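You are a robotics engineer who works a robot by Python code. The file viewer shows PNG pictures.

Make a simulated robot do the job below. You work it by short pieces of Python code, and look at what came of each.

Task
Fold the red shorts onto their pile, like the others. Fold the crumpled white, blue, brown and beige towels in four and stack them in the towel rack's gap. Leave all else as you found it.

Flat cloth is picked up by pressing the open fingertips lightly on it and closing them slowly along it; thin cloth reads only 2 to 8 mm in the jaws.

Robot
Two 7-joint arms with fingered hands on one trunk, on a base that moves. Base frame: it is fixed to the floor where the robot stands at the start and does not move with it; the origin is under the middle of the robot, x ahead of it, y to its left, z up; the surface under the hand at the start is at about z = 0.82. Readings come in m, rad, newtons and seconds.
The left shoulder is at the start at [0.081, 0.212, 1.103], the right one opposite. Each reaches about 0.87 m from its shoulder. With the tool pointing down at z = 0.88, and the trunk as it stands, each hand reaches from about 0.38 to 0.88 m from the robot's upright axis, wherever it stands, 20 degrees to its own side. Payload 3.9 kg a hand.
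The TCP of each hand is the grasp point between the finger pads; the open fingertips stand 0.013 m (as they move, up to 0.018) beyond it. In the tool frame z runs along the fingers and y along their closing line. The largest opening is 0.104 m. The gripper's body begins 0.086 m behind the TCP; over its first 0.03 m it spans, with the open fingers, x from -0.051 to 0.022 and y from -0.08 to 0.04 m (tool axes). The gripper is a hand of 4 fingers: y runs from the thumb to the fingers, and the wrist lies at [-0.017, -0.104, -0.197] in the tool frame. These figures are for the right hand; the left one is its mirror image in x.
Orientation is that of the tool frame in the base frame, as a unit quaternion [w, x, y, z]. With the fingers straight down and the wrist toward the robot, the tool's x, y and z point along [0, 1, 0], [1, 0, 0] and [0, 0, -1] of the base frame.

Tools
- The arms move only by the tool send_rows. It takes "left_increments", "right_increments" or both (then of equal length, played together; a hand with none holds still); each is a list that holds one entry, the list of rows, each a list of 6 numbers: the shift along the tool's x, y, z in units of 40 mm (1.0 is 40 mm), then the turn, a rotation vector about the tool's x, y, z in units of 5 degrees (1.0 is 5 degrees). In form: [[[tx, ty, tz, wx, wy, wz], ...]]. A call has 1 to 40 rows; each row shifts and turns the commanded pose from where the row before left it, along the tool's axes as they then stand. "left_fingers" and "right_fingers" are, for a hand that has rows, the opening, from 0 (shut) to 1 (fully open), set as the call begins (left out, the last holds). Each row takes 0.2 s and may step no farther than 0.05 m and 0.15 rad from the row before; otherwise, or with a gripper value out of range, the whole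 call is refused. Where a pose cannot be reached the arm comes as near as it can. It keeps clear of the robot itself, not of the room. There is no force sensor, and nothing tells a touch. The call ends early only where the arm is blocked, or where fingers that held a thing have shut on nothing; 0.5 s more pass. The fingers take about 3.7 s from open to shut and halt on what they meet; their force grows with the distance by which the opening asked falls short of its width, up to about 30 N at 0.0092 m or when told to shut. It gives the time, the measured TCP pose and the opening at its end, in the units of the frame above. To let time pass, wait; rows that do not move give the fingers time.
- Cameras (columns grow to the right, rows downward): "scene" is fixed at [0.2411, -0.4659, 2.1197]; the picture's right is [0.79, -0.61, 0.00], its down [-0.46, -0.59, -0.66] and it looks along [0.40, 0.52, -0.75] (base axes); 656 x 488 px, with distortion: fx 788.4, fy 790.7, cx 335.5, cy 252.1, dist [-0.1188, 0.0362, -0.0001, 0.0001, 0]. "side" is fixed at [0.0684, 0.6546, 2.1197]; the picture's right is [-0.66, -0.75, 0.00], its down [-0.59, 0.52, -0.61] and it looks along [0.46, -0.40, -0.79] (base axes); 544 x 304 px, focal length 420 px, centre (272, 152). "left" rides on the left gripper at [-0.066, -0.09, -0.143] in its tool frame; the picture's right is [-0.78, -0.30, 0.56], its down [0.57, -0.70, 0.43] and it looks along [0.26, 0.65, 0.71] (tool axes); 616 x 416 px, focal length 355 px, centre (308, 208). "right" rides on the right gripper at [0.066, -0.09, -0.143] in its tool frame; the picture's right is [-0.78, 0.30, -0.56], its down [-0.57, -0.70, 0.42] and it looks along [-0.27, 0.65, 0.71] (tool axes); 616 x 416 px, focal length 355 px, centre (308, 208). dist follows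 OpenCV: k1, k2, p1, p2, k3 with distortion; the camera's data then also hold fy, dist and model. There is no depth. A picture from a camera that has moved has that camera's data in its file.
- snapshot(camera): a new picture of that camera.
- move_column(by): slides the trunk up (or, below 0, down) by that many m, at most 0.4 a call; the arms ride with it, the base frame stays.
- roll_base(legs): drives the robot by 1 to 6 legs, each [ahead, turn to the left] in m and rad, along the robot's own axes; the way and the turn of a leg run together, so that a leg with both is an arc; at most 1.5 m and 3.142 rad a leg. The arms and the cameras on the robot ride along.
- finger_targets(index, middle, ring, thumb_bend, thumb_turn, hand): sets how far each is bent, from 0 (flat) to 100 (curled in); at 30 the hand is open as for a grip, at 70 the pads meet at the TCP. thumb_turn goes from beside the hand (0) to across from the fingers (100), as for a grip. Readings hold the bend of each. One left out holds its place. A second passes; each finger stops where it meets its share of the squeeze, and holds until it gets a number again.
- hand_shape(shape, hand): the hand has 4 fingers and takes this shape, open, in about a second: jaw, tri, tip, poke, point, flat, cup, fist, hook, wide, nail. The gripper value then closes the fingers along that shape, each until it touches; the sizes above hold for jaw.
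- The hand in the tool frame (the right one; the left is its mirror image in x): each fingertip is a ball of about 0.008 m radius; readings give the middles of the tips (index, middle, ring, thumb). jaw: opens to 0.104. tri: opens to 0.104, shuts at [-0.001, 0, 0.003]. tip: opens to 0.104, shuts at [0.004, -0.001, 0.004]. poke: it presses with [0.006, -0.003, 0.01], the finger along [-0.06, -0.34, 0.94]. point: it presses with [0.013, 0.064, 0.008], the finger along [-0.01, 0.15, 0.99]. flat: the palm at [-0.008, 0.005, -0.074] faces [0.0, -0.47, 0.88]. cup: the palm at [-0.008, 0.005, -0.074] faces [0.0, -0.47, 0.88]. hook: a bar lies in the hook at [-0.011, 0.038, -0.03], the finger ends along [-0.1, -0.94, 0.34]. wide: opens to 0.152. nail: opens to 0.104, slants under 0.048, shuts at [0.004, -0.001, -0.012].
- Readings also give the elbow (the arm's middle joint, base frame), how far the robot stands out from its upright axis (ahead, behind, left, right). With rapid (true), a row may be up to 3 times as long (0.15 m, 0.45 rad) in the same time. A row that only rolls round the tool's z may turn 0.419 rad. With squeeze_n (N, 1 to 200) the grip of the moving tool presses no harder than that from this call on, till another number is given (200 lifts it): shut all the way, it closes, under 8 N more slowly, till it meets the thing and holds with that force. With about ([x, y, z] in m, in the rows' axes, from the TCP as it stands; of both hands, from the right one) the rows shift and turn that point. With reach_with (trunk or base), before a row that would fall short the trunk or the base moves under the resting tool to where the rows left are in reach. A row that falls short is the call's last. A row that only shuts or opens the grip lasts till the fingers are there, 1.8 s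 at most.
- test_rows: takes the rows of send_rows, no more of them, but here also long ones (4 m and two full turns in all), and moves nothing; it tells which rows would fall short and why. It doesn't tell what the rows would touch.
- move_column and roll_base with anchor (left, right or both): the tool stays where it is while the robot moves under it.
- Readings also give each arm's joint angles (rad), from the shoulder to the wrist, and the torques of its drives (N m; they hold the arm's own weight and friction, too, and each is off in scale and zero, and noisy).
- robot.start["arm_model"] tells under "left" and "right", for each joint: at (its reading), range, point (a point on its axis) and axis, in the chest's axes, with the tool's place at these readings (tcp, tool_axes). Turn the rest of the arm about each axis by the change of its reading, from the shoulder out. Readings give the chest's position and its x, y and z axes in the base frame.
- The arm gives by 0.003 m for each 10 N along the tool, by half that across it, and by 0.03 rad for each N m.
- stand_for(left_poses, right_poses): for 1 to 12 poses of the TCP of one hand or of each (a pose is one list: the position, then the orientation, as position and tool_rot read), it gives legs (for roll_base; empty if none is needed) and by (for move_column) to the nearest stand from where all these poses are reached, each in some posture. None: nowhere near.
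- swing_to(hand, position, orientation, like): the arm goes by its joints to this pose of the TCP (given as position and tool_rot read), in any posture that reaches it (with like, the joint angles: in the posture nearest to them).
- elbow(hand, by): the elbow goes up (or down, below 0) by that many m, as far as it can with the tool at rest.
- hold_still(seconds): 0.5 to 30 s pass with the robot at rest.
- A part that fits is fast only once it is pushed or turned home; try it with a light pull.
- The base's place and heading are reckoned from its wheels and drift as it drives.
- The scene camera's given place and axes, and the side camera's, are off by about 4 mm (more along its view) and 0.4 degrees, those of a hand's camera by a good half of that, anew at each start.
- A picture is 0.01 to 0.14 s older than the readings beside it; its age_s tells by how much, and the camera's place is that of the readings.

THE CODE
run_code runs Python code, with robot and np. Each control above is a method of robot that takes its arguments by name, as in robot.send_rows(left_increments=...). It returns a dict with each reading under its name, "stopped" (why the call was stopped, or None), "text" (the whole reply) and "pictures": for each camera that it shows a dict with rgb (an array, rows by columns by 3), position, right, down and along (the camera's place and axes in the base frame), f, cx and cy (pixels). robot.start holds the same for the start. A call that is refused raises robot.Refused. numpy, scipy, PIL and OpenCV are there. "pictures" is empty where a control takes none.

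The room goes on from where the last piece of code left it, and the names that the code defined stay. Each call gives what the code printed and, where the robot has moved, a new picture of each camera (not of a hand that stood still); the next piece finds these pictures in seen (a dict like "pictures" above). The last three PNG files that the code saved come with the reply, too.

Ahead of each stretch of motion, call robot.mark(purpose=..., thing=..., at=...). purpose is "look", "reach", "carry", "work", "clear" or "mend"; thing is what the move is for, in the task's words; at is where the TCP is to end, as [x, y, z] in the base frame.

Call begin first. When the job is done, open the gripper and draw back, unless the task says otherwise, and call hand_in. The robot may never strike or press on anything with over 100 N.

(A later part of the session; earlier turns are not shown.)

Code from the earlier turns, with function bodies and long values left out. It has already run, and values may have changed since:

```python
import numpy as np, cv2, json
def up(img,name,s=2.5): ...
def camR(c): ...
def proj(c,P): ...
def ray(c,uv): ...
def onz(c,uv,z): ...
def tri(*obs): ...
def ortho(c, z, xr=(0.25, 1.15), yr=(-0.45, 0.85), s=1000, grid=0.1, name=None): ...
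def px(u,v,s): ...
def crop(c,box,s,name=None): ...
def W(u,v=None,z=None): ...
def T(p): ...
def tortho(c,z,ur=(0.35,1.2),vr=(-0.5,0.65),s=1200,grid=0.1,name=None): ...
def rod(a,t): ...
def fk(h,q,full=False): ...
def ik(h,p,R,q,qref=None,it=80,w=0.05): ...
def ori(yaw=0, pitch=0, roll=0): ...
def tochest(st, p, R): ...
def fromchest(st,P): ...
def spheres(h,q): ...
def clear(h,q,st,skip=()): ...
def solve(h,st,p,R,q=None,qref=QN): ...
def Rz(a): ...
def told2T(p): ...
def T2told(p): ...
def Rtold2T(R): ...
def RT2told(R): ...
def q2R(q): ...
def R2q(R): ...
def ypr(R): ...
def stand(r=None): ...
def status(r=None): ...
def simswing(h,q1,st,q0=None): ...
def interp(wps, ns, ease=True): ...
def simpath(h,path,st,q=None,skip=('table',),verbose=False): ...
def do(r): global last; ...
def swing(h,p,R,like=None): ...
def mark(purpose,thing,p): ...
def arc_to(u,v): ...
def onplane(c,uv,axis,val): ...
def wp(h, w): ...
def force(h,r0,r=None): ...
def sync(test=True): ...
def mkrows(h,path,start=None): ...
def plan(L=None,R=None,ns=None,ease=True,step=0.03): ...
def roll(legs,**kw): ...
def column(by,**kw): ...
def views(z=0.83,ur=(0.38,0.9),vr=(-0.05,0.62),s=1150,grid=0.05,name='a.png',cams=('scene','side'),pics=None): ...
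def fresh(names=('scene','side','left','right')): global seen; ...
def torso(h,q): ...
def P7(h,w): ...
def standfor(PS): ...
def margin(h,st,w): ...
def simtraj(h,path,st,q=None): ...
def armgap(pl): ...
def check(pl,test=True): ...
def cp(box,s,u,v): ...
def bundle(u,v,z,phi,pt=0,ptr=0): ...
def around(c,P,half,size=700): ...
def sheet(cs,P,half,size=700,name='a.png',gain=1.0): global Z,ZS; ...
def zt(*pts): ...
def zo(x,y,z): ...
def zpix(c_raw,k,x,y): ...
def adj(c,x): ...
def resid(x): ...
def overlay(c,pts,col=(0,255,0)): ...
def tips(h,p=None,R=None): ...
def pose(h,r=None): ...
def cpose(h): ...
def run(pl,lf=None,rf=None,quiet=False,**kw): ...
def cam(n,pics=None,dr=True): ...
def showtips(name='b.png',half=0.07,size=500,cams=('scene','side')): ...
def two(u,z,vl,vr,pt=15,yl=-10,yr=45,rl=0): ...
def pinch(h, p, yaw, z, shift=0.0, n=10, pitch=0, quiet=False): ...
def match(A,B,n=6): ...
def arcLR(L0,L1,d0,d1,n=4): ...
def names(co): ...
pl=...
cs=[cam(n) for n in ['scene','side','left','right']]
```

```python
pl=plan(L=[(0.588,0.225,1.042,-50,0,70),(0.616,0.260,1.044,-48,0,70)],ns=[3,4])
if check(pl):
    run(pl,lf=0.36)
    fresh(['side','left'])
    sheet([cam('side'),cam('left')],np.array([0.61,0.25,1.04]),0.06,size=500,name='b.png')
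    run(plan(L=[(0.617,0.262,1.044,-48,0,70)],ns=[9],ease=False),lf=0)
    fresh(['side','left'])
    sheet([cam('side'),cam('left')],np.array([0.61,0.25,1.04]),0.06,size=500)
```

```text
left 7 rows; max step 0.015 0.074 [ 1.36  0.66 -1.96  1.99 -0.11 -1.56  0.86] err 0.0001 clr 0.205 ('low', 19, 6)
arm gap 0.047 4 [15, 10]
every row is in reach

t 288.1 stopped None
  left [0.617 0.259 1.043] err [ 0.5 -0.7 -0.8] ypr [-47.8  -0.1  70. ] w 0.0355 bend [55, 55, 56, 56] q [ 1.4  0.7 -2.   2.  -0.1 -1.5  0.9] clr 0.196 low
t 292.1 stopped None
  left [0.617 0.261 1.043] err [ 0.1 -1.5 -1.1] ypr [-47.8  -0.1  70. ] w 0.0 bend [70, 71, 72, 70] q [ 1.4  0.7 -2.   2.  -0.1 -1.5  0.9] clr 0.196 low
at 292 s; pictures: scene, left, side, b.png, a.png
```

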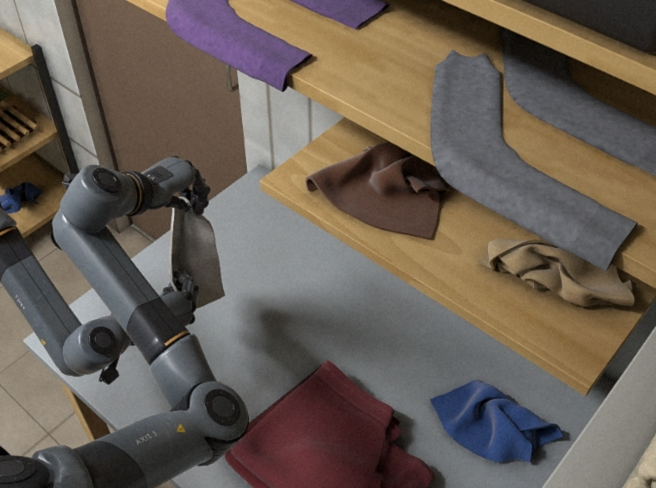

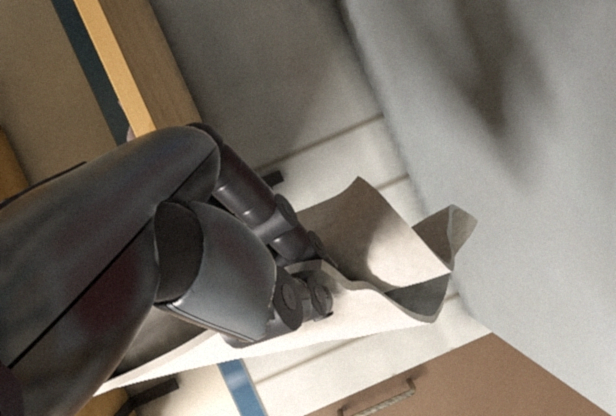

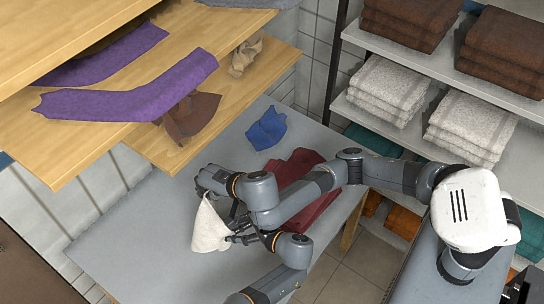

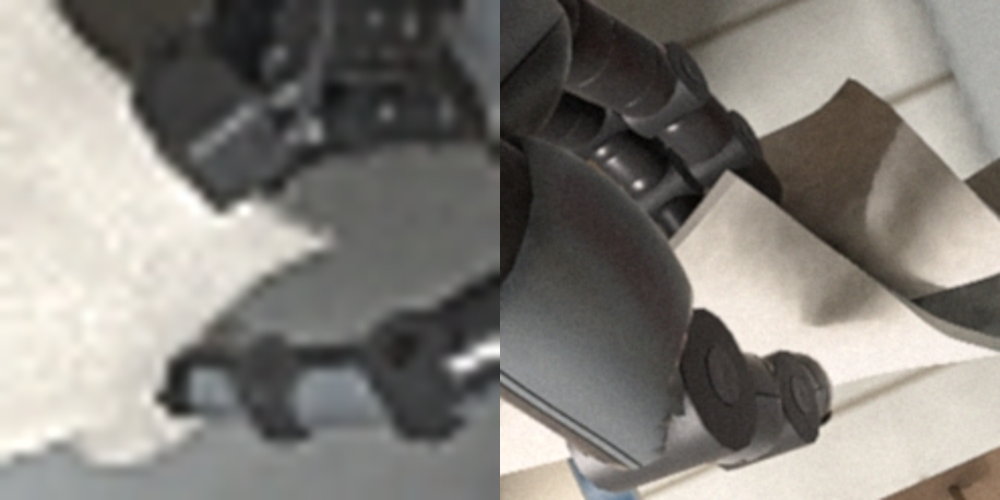

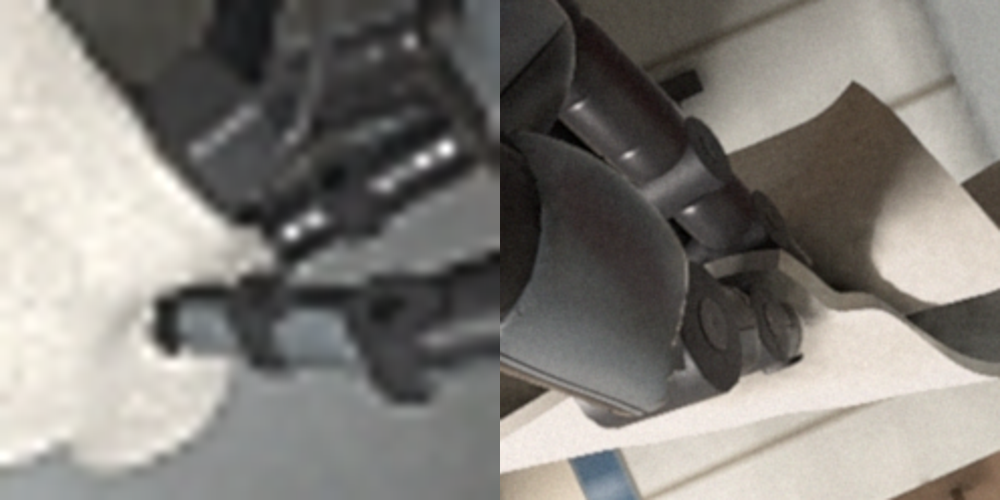

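```python
Ls=[(0.575,0.32,1.05,-95,-12,55),(0.59,0.385,1.085,-140,-25,28),(0.64,0.402,1.115,-175,-35,0)]
Rs=[(0.665,0.245,1.18,3,18,0),(0.65,0.228,1.145,6,15,0),(0.64,0.22,1.115,8,12,0)]
pl=plan(L=Ls,R=Rs)
if check(pl):
    mark('work','white towel',(0.64,0.402,1.115))
    run(pl)
    fresh(['right','scene','side','left'])
    cs=[cam(n) for n in ['scene','side','left','right']]
    sheet(cs,np.array([0.64,0.31,1.0]),0.17,size=700)
```

```text
left 26 rows; max step 0.011 0.104 [ 2.04  0.97 -2.26  1.5  -0.87  1.1   0.54] err 0.0001 clr 0.1 ('sock', 13, 25)
right 26 rows; max step 0.006 0.011 [ 0.74  0.52 -0.87  2.03  0.18 -1.56  1.09] err 0.0 clr 0.14 ('sock', 18, 0)
arm gap 0.052 0 [15, 11]
every row is in reach

t 298.0 stopped None
  left [0.641 0.401 1.115] err [ 0.6 -1.5 -0.2] ypr [-174.7  -35.     0.1] w 0.0 bend [70, 71, 72, 70] q [ 2.   1.  -2.2  1.5 -0.9  1.2  0.5] clr 0.095 sock
  right [0.641 0.22  1.116] err [0.6 0.4 0.6] ypr [ 8.1 12.1  0.1] w 0.0 bend [67, 71, 72, 70] q [ 0.7  0.5 -0.9  2.   0.2 -1.6  1.1] clr 0.139 low
at 299 s; pictures: scene, right, left, side, a.png
```

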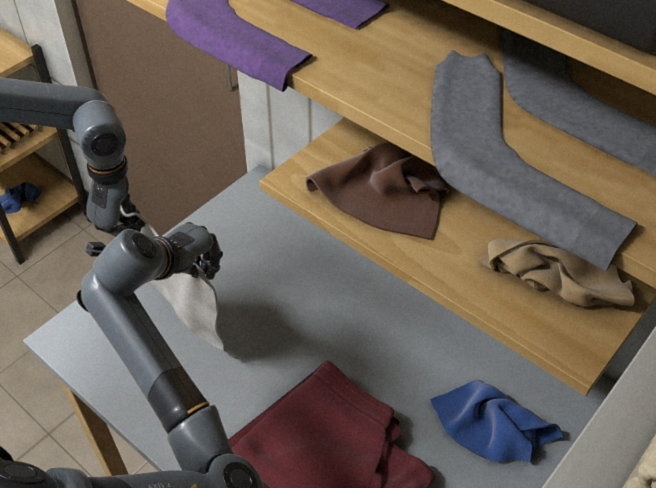

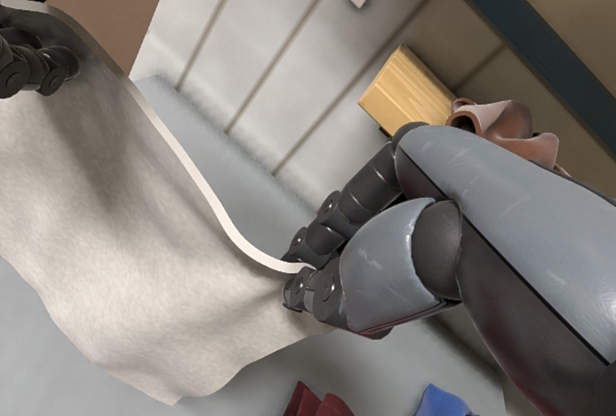

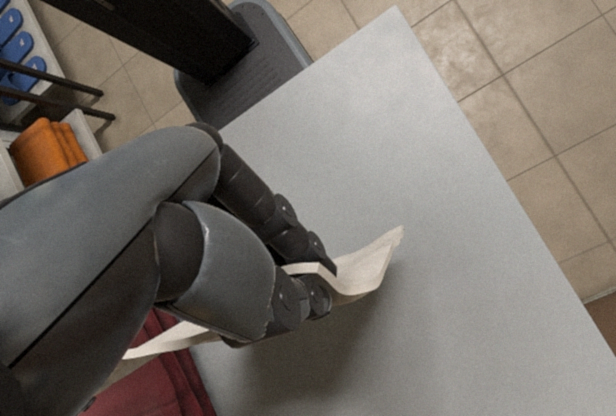

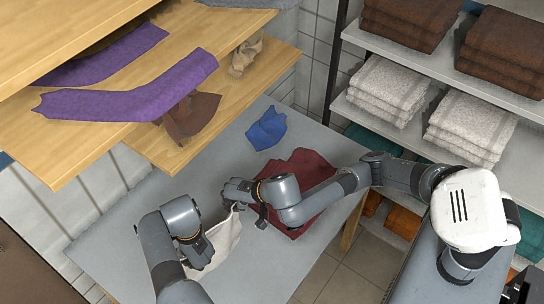

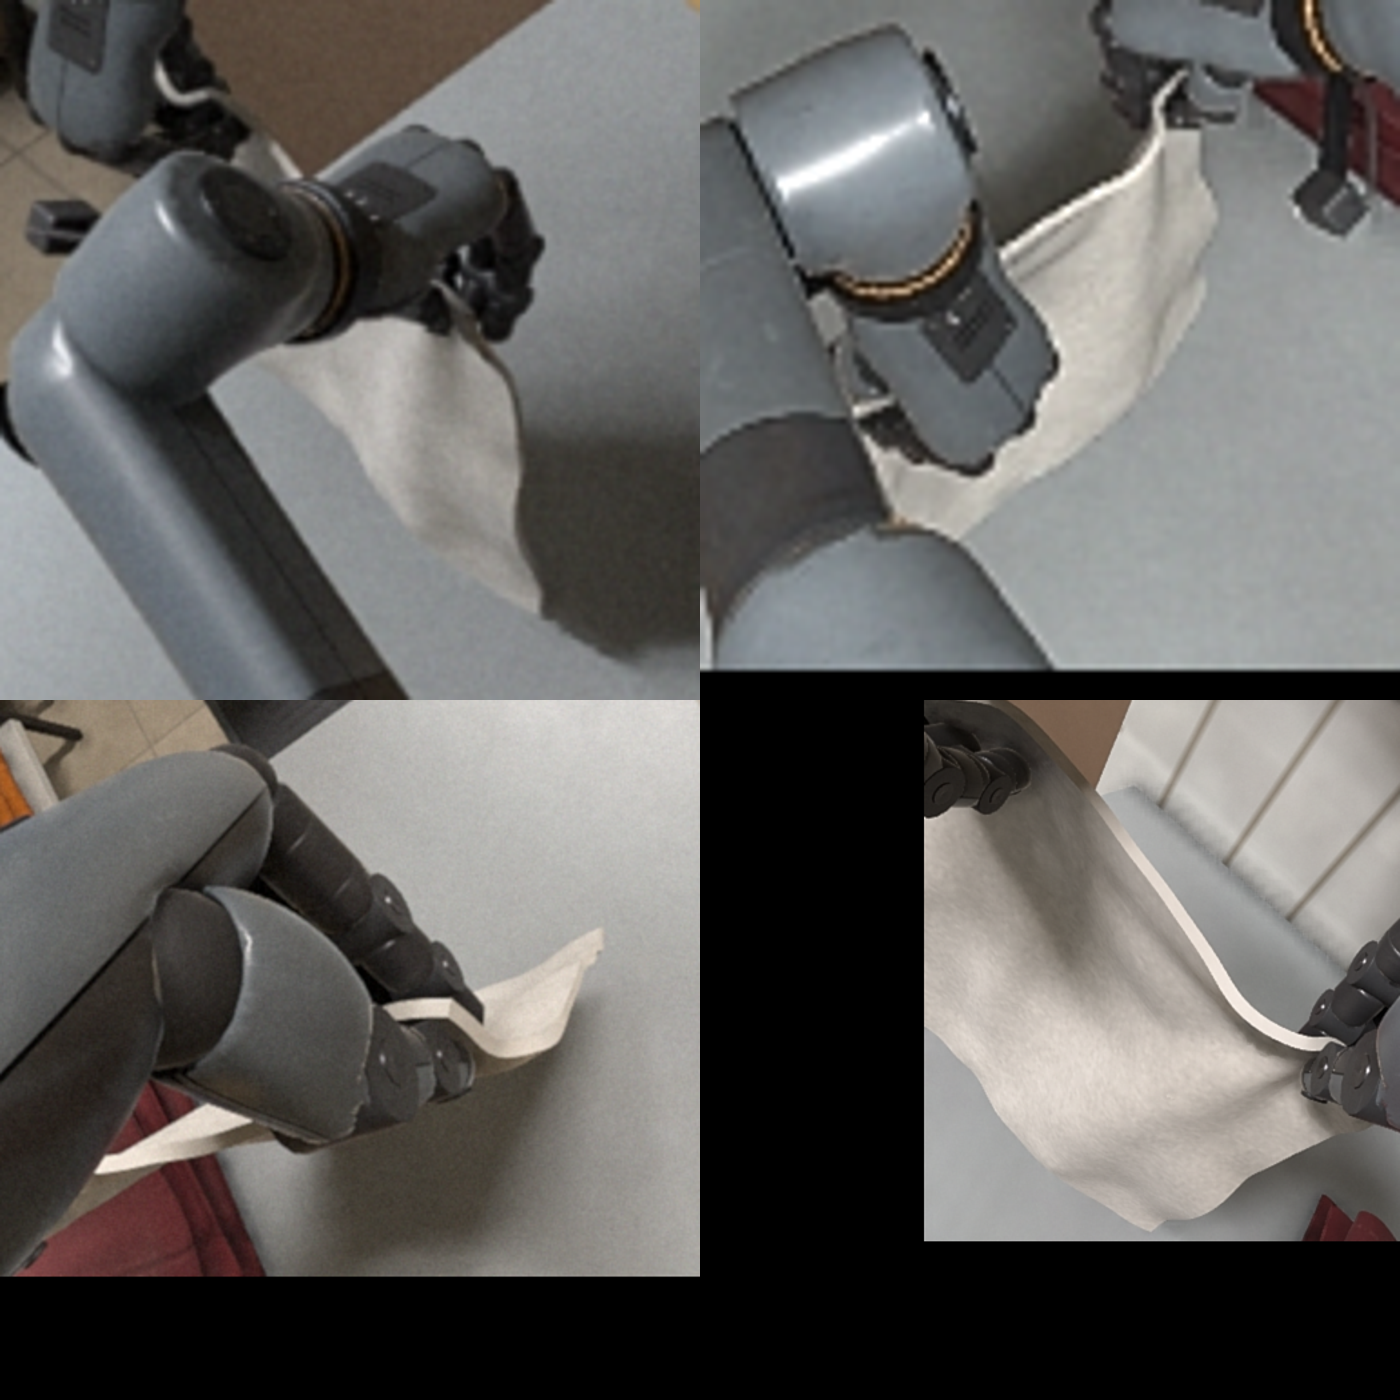

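```python
SL=[(0.715,1.095),(0.71,1.058),(0.65,1.025),(0.565,0.95),(0.52,0.908)]
Ls=[(u,0.405,z,-175,p,0) for (u,z),p in zip(SL,(-40,-40,-35,-27,-22))]
Rs=[(u,0.217,z,8,p,0) for (u,z),p in zip(SL,(12,12,10,8,6))]
pl=plan(L=Ls,R=Rs,step=0.025)
if check(pl):
    mark('work','white towel',(0.52,0.31,0.908))
    run(pl)
    fresh(['right','scene','side','left'])
    views(0.825,(0.46,0.76),(0.14,0.48),1800,0.02,cams=['scene','side','left','right'])
```

```text
left 17 rows; max step 0.026 0.036 [ 1.65  0.88 -2.29  1.59 -0.98  0.87  0.61] err 0.0002 clr 0.093 ('sock', 13, 1)
right 17 rows; max step 0.026 0.015 [ 0.35  0.55 -1.18  1.99 -0.2  -1.34  1.31] err 0.0 clr 0.062 ('low', 19, 3)
arm gap 0.076 0 [18, 21]
every row is in reach

t 303.1 stopped None
  left [0.52  0.404 0.907] err [-0.4 -1.5 -1. ] ypr [-174.9  -21.8    0.1] w 0.0 bend [70, 71, 72, 70] q [ 1.6  0.9 -2.2  1.6 -1.1  0.9  0.6] clr 0.254 low
  right [0.52  0.218 0.909] err [0.5 1.2 0.6] ypr [8.1 6.4 0. ] w 0.0 bend [67, 71, 72, 70] q [ 0.4  0.6 -1.2  2.  -0.2 -1.3  1.3] clr 0.288 low
at 303 s; pictures: scene, right, left, side, a.png
```

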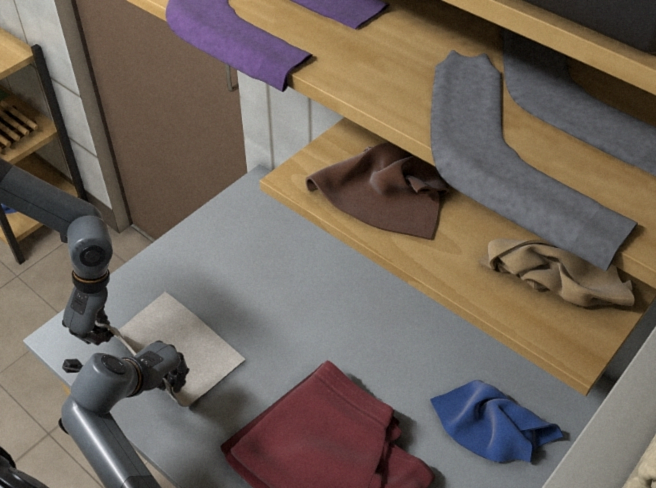

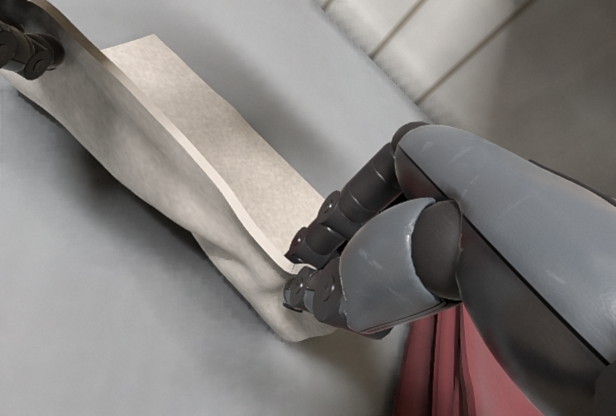

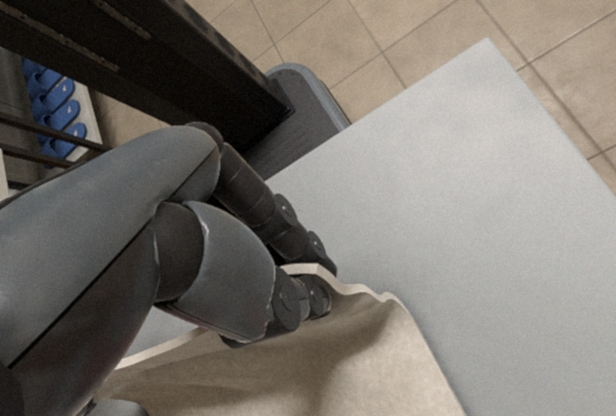

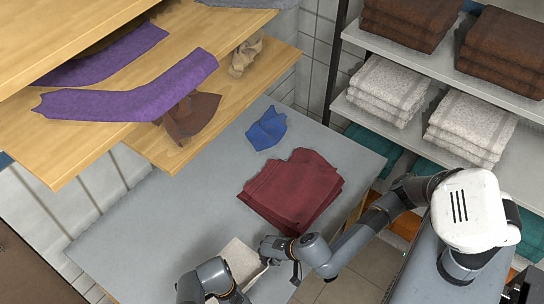

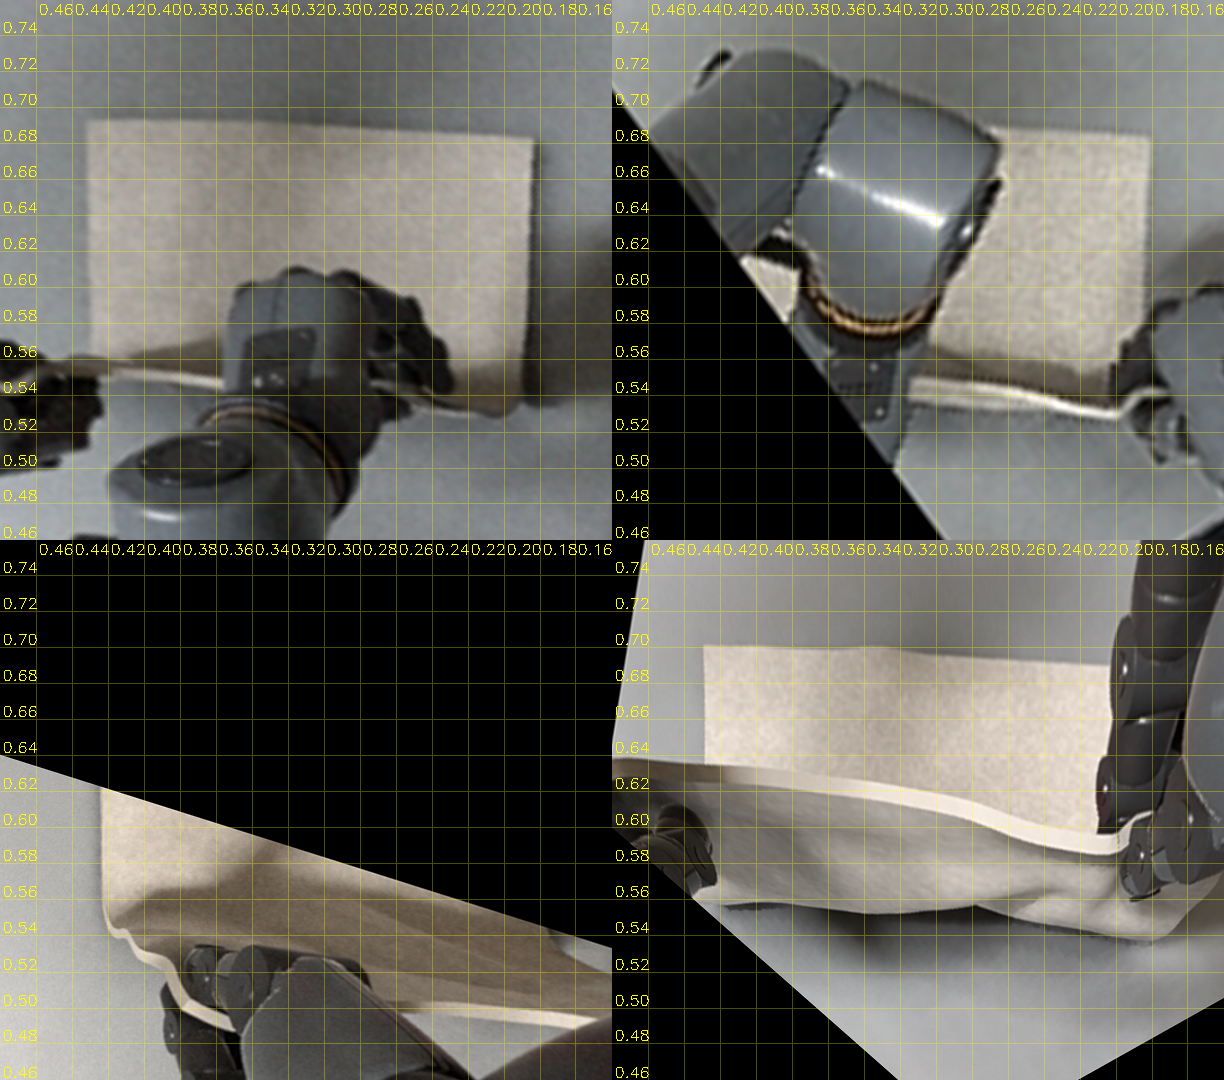

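```python
Ls=[(0.56,0.407,0.922,-175,-24,0),(0.625,0.41,0.90,-175,-24,0),(0.678,0.412,0.857,-175,-22,0)]
Rs=[(0.555,0.219,0.922,8,8,0),(0.617,0.222,0.898,6,12,0),(0.669,0.224,0.852,4,15,0)]
pl=plan(L=Ls,R=Rs,step=0.02)
if check(pl):
    mark('work','white towel',(0.673,0.318,0.853))
    run(pl)
    fresh(['right','scene','side','left'])
    cs=[cam(n) for n in ['scene','side','left','right']]
    sheet(cs,np.array([0.64,0.31,0.84]),0.15,size=700)
```

```text
left 11 rows; max step 0.021 0.016 [ 1.3   0.44 -2.08  0.52 -0.83  1.24  0.19] err 0.0001 clr 0.135 ('low', 15, 10)
right 11 rows; max step 0.021 0.022 [ 0.54  0.37 -1.15  1.36 -0.29 -0.98  1.48] err 0.0001 clr 0.217 ('low', 19, 7)
arm gap 0.084 0 [18, 21]
every row is in reach

t 306.4 stopped None
  left [0.678 0.411 0.856] err [ 0.4 -0.5 -1. ] ypr [-175.   -22.2   -0.1] w 0.0 bend [70, 71, 72, 70] q [ 1.3  0.4 -2.1  0.4 -0.8  1.3  0.1] clr 0.134 low
  right [0.67  0.224 0.853] err [0.7 0.4 0.9] ypr [ 3.9 14.8 -0. ] w 0.0 bend [67, 71, 72, 70] q [ 0.5  0.4 -1.2  1.4 -0.3 -1.   1.5] clr 0.219 low
at 306 s; pictures: scene, right, left, side, a.png
```

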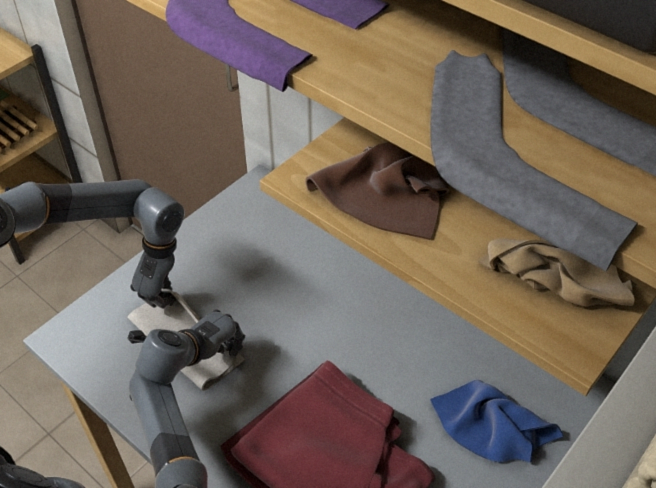

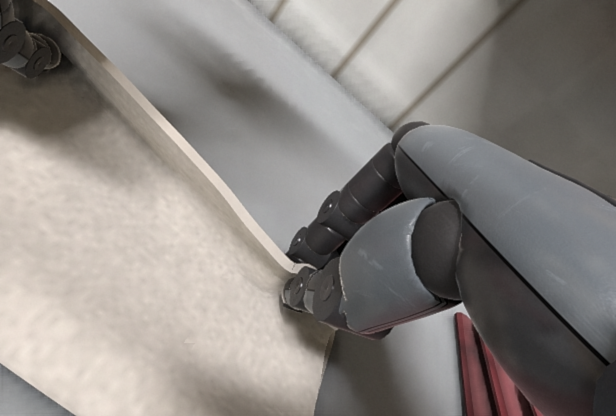

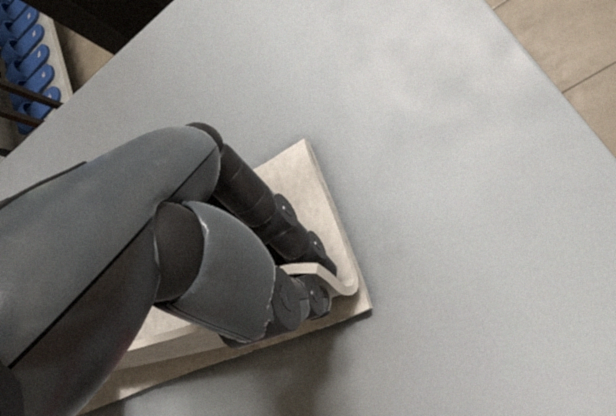

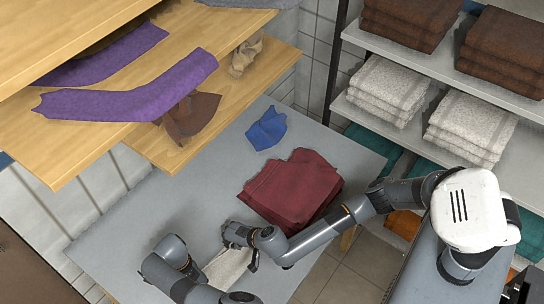

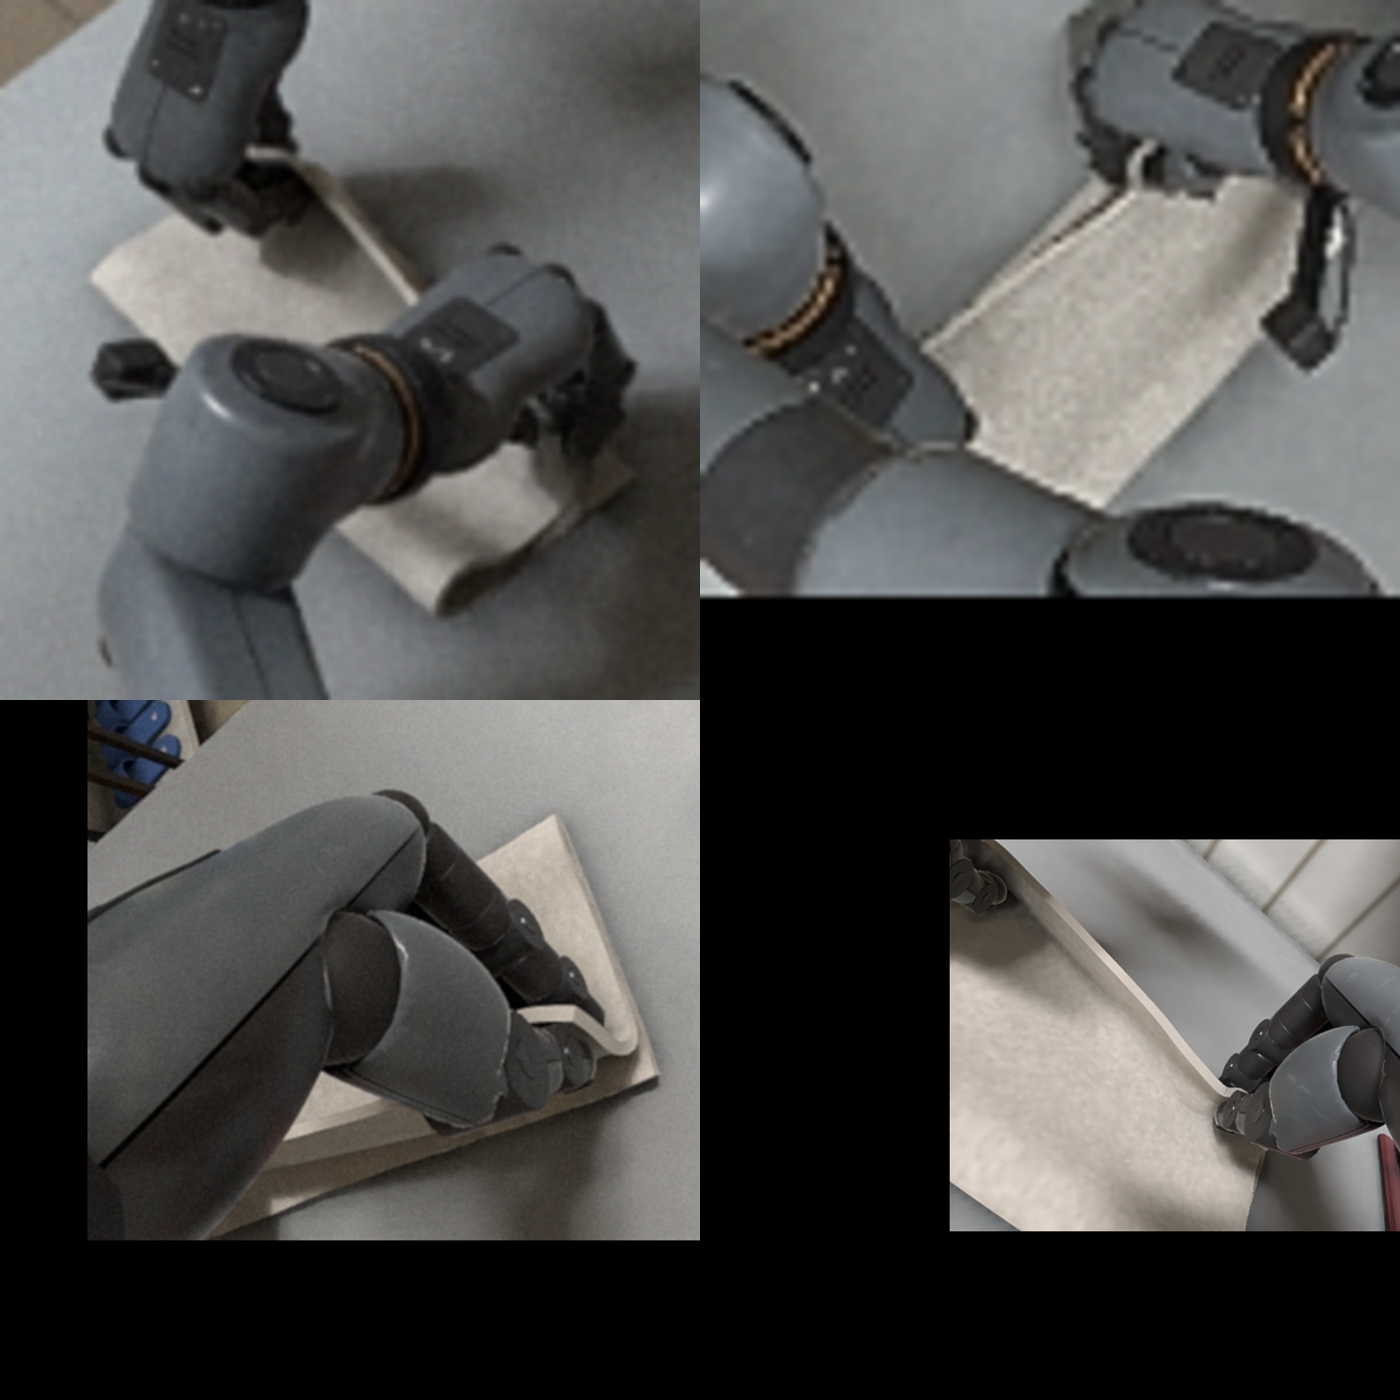

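```python
print('left cam crease',zo(556,815,0.828),'far',zo(658,1075,0.826))
print('scene crease L',zo(90,277,0.828),'R',zo(442,612,0.828),'far R',zo(634,478,0.826))
```

```text
left cam crease [0.596 0.435 0.828] far [0.703 0.424 0.826]
scene crease L [0.596 0.439 0.828] R [0.581 0.195 0.828] far R [0.68  0.182 0.826]
at 306 s; pictures: none, as the robot has not moved
```

```python
Ls=[(0.625,0.41,0.903,-175,-24,0),(0.548,0.408,0.922,-175,-22,0),(0.605,0.411,0.90,-175,-22,0),(0.648,0.413,0.857,-175,-18,0)]
Rs=[(0.617,0.222,0.90,6,12,0),(0.542,0.220,0.92,8,8,0),(0.597,0.223,0.897,6,12,0),(0.640,0.225,0.852,4,15,0)]
pl=plan(L=Ls,R=Rs,step=0.022)
if check(pl):
    run(pl)
    fresh(['right','scene','side','left'])
    cs=[cam(n) for n in ['scene','side','left','right']]
    views(0.827,(0.52,0.74),(0.14,0.48),1800,0.02,cams=['scene','side','left','right'])
```

```text
left 14 rows; max step 0.026 0.032 [ 1.32  0.51 -2.06  0.67 -0.85  1.26  0.24] err 0.0001 clr 0.14 ('low', 15, 0)
right 14 rows; max step 0.026 0.032 [ 0.49  0.4  -1.17  1.46 -0.33 -1.03  1.49] err 0.0002 clr 0.215 ('low', 19, 2)
arm gap 0.087 2 [18, 21]
every row is in reach

t 309.7 stopped None
  left [0.647 0.411 0.856] err [-0.5 -1.6 -0.8] ypr [-175.   -18.     0.2] w 0.0 bend [70, 71, 72, 70] q [ 1.3  0.5 -2.1  0.6 -0.8  1.3  0.2] clr 0.147 low
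  right [0.641 0.226 0.853] err [0.8 0.9 0.9] ypr [ 4.  15.3 -0. ] w 0.0 bend [67, 71, 72, 70] q [ 0.5  0.4 -1.2  1.5 -0.3 -1.   1.5] clr 0.238 low
at 310 s; pictures: scene, right, left, side, a.png
```

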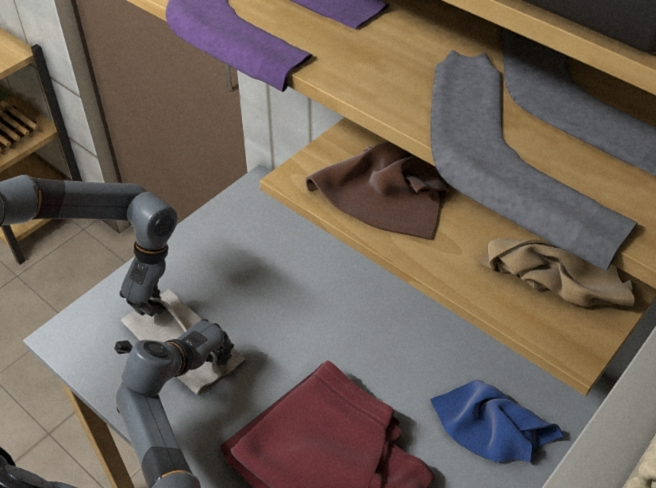

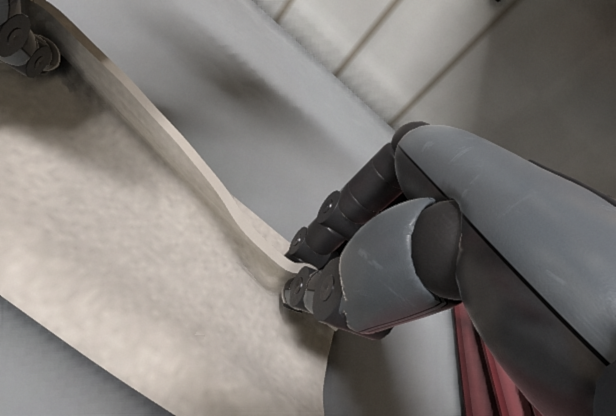

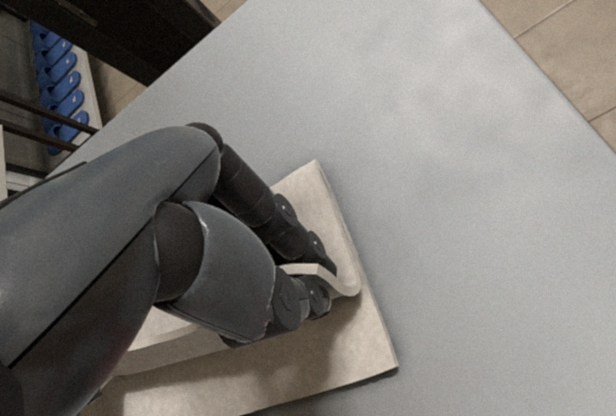

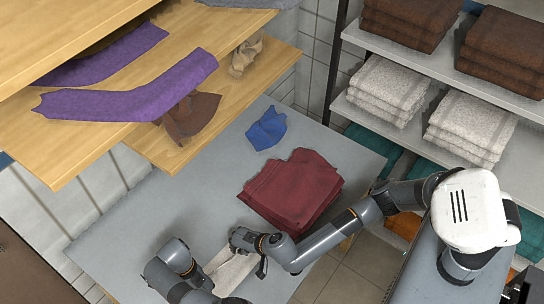

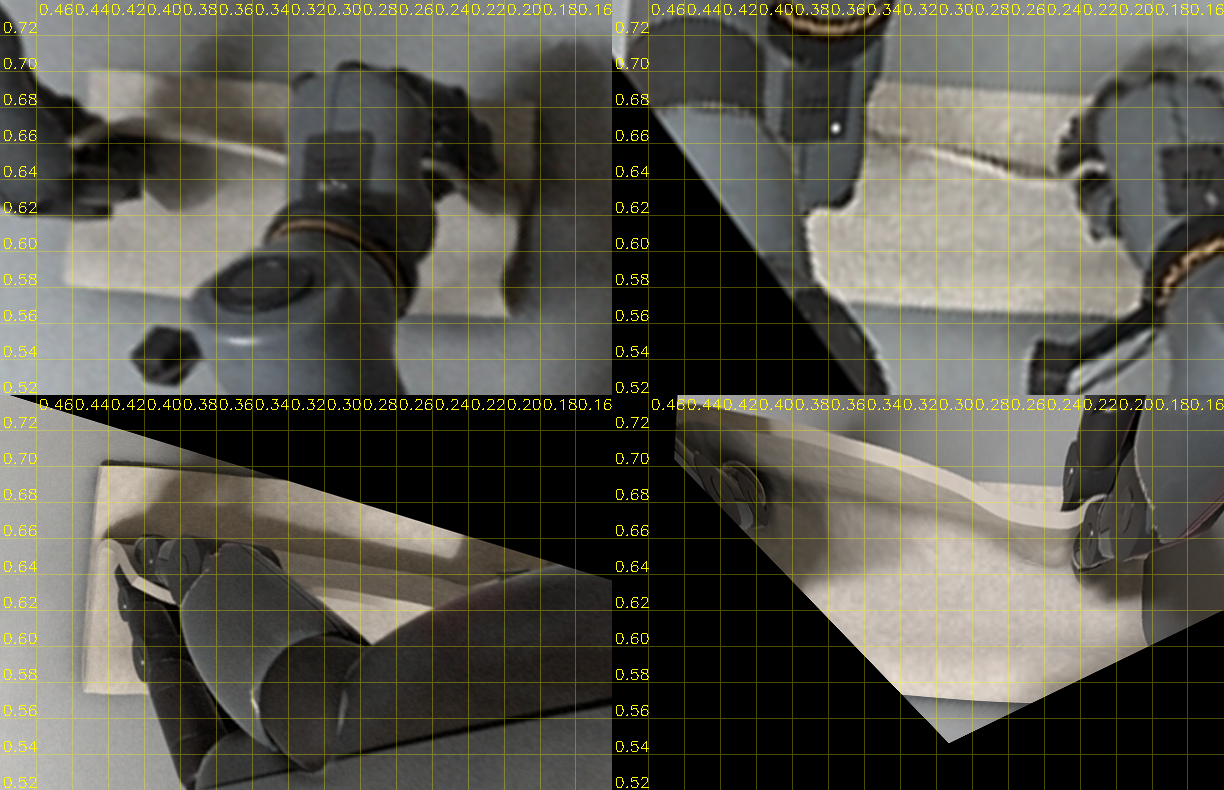

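```python
mark('clear','white towel',(0.65,0.225,0.90))
run(plan(L=[(0.654,0.413,0.859,-175,-15,0),(0.662,0.415,0.90,-172,-18,0)],R=[(0.646,0.225,0.854,4,15,0),(0.652,0.222,0.895,6,15,0)],ns=[5,3]),lf=0.33,rf=0.33)
pl=plan(L=[(0.64,0.47,0.95,-120,-10,0),(0.63,0.51,0.95,-65,5,0)],R=[(0.635,0.19,0.905,45,8,0),(0.622,0.175,0.89,80,5,0)])
if check(pl):
    mark('reach','white towel',(0.622,0.175,0.89))
    run(pl)
    fresh(['right','scene','side','left'])
    cs=[cam(n) for n in ['scene','side','left','right']]
    views(0.828,(0.52,0.74),(0.14,0.48),1800,0.02,cams=['scene','side','left','right'])
```

```text
t 312.0 stopped None
  left [0.662 0.414 0.899] err [ 0.1 -0.8 -0.8] ypr [-172.   -17.9   -0.1] w 0.0343 bend [57, 57, 56, 57] q [ 1.4  0.5 -2.   0.6 -0.8  1.3  0.3] clr 0.131 low
  right [0.653 0.222 0.895] err [ 1.  -0.   0.3] ypr [ 6.  15.3  0. ] w 0.0355 bend [57, 57, 57, 56] q [ 0.5  0.5 -1.1  1.6 -0.2 -1.1  1.4] clr 0.198 low
left 21 rows; max step 0.010 0.111 [ 1.14  1.25 -1.8   1.29 -0.27  0.73  1.36] err 0.0002 clr 0.136 ('low', 15, 0)
right 21 rows; max step 0.005 0.081 [ 1.18  0.87 -1.62  1.61  1.91 -0.41 -0.72] err 0.0001 clr 0.157 ('low', 15, 20)
arm gap 0.104 0 [19, 21]
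every row is in reach

t 316.7 stopped None
  left [0.63  0.51  0.949] err [ 0.2 -0.4 -1.1] ypr [-65.2   5.1  -0.1] w 0.0343 bend [57, 57, 56, 57] q [ 1.1  1.2 -1.8  1.2 -0.3  0.8  1.4] clr 0.285 low
  right [0.623 0.175 0.891] err [ 0.9 -0.2  0.9] ypr [80.  5.  0.] w 0.0355 bend [57, 57, 57, 56] q [ 1.2  0.9 -1.6  1.6  1.9 -0.4 -0.7] clr 0.156 low
at 317 s; pictures: scene, right, left, side, a.png
```

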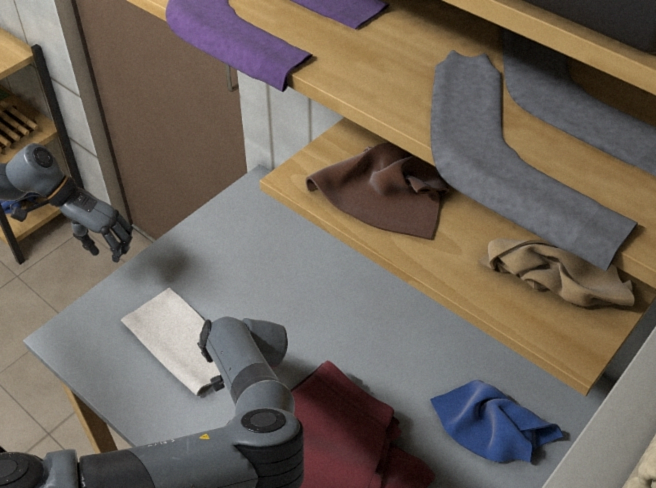

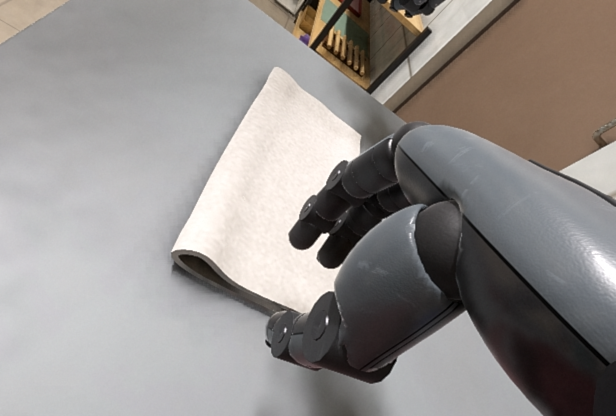

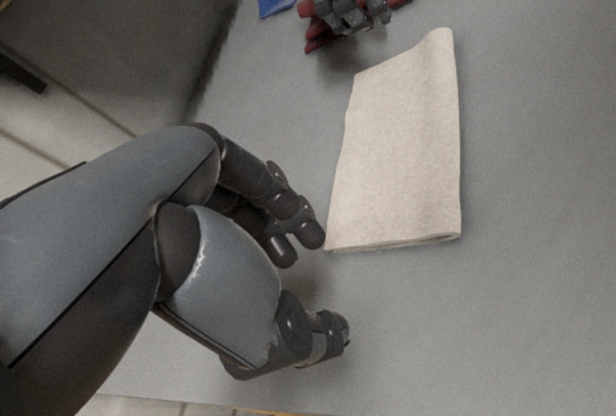

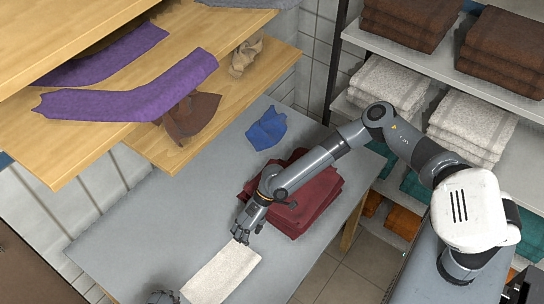

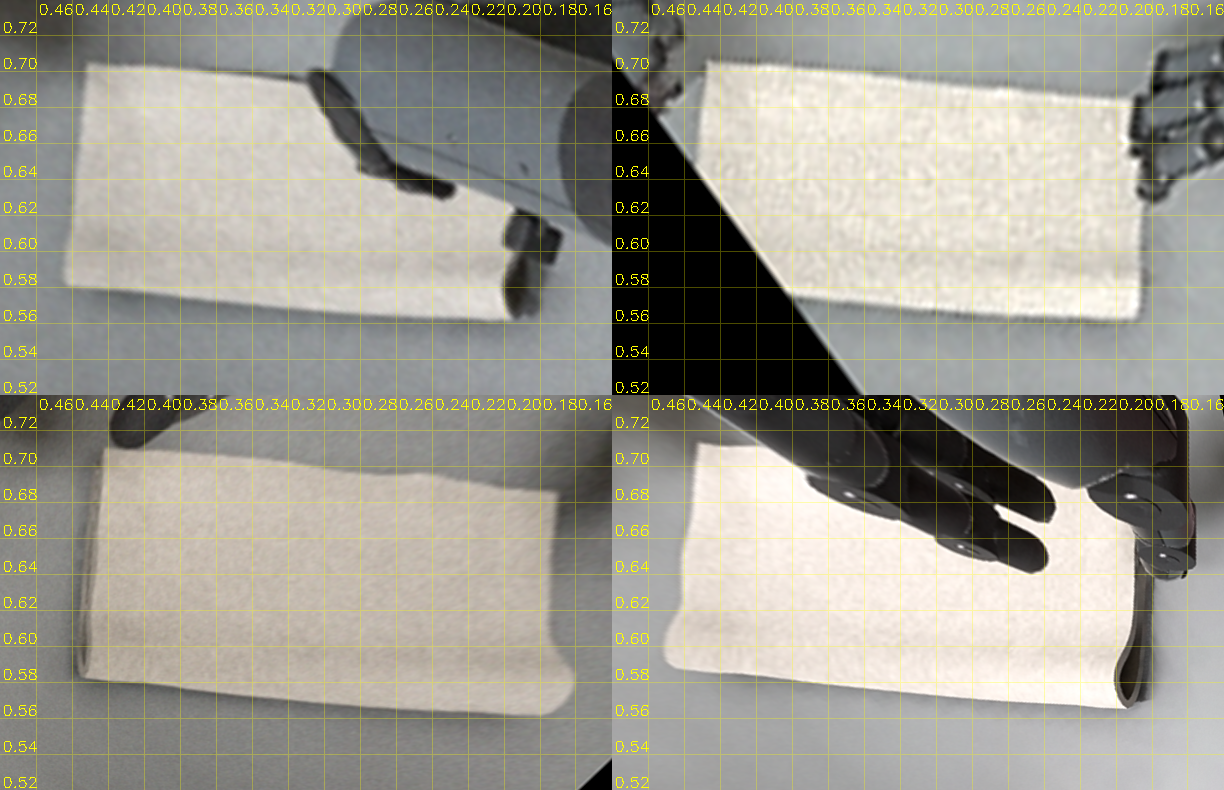

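```python
pl=plan(R=[(0.6225,0.192,0.858,86,5,0),(0.623,0.195,0.8335,86,5,0)])
if check(pl):
    mark('reach','white towel',(0.623,0.195,0.8335))
    run(pl)
    ws,ns=pinch('right',(0.623,0.195),86,0.834,0.017,9,5)
    mark('work','white towel',(0.638,0.389,0.857))
    run(plan(R=ws,ns=ns,ease=False),rf=0)
    fresh(['right','left'])
    sheet([cam('right'),cam('left')],np.array([0.623,0.21,0.835]),0.08,size=600)
```

```text
right 4 rows; max step 0.019 0.059 [ 1.04  0.68 -1.49  1.34  1.98 -0.54 -1.  ] err 0.0 clr 0.156 ('low', 15, 0)
arm gap 0.24 1 [20, 20]
every row is in reach

t 318.0 stopped None
  right [0.624 0.195 0.836] err [0.5 0.4 2.3] ypr [85.8  5.2  0.1] w 0.0355 bend [57, 57, 57, 56] q [ 1.   0.7 -1.5  1.3  2.  -0.5 -1. ] clr 0.171 low
t 320.1 stopped None
  right [0.625 0.213 0.838] err [0.9 1.3 3.6] ypr [85.7  5.2 -0.1] w 0.0 bend [70, 71, 72, 70] q [ 1.1  0.6 -1.5  1.3  2.  -0.5 -1. ] clr 0.169 low
at 320 s; pictures: scene, right, side, a.png
```

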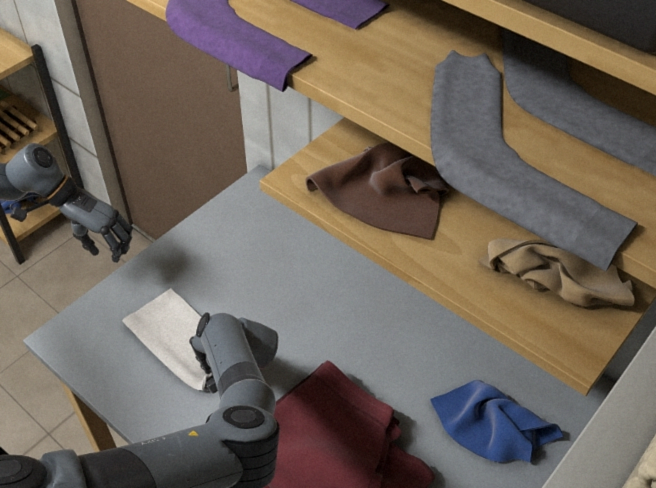

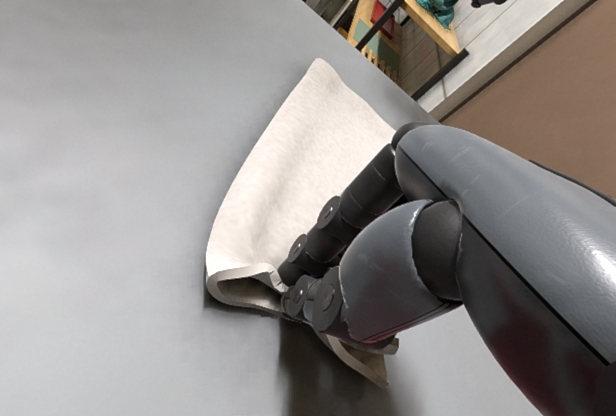

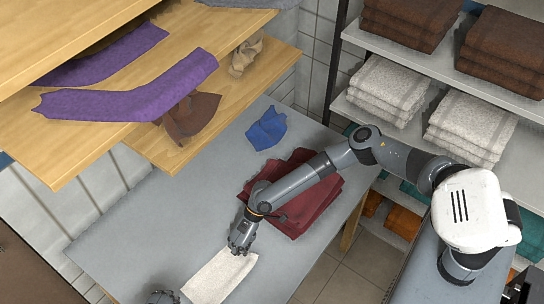

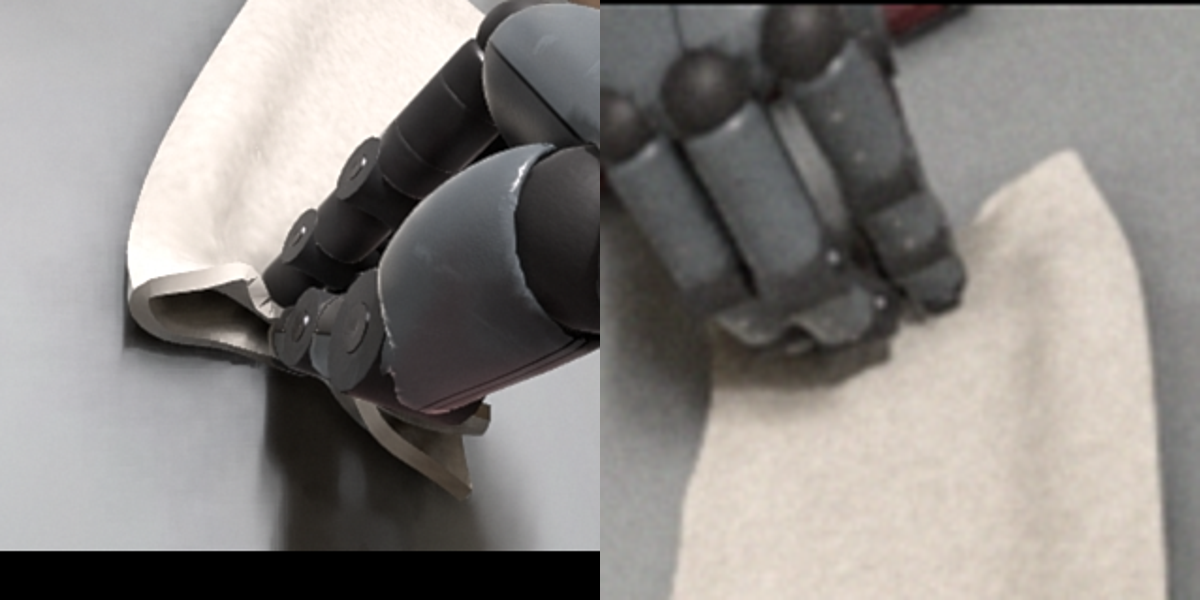

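```python
crop(cam('right'),(190,230,420,400),5,name='a.png')
print(tips('right').round(4))
sheet([cam('scene'),cam('side')],np.array([0.623,0.21,0.835]),0.08,size=600,name='b.png')
```

```text
[[0.618 0.216 0.834]
 [0.637 0.216 0.835]
 [0.654 0.212 0.837]
 [0.627 0.204 0.834]]
at 320 s; pictures: a.png, b.png
```

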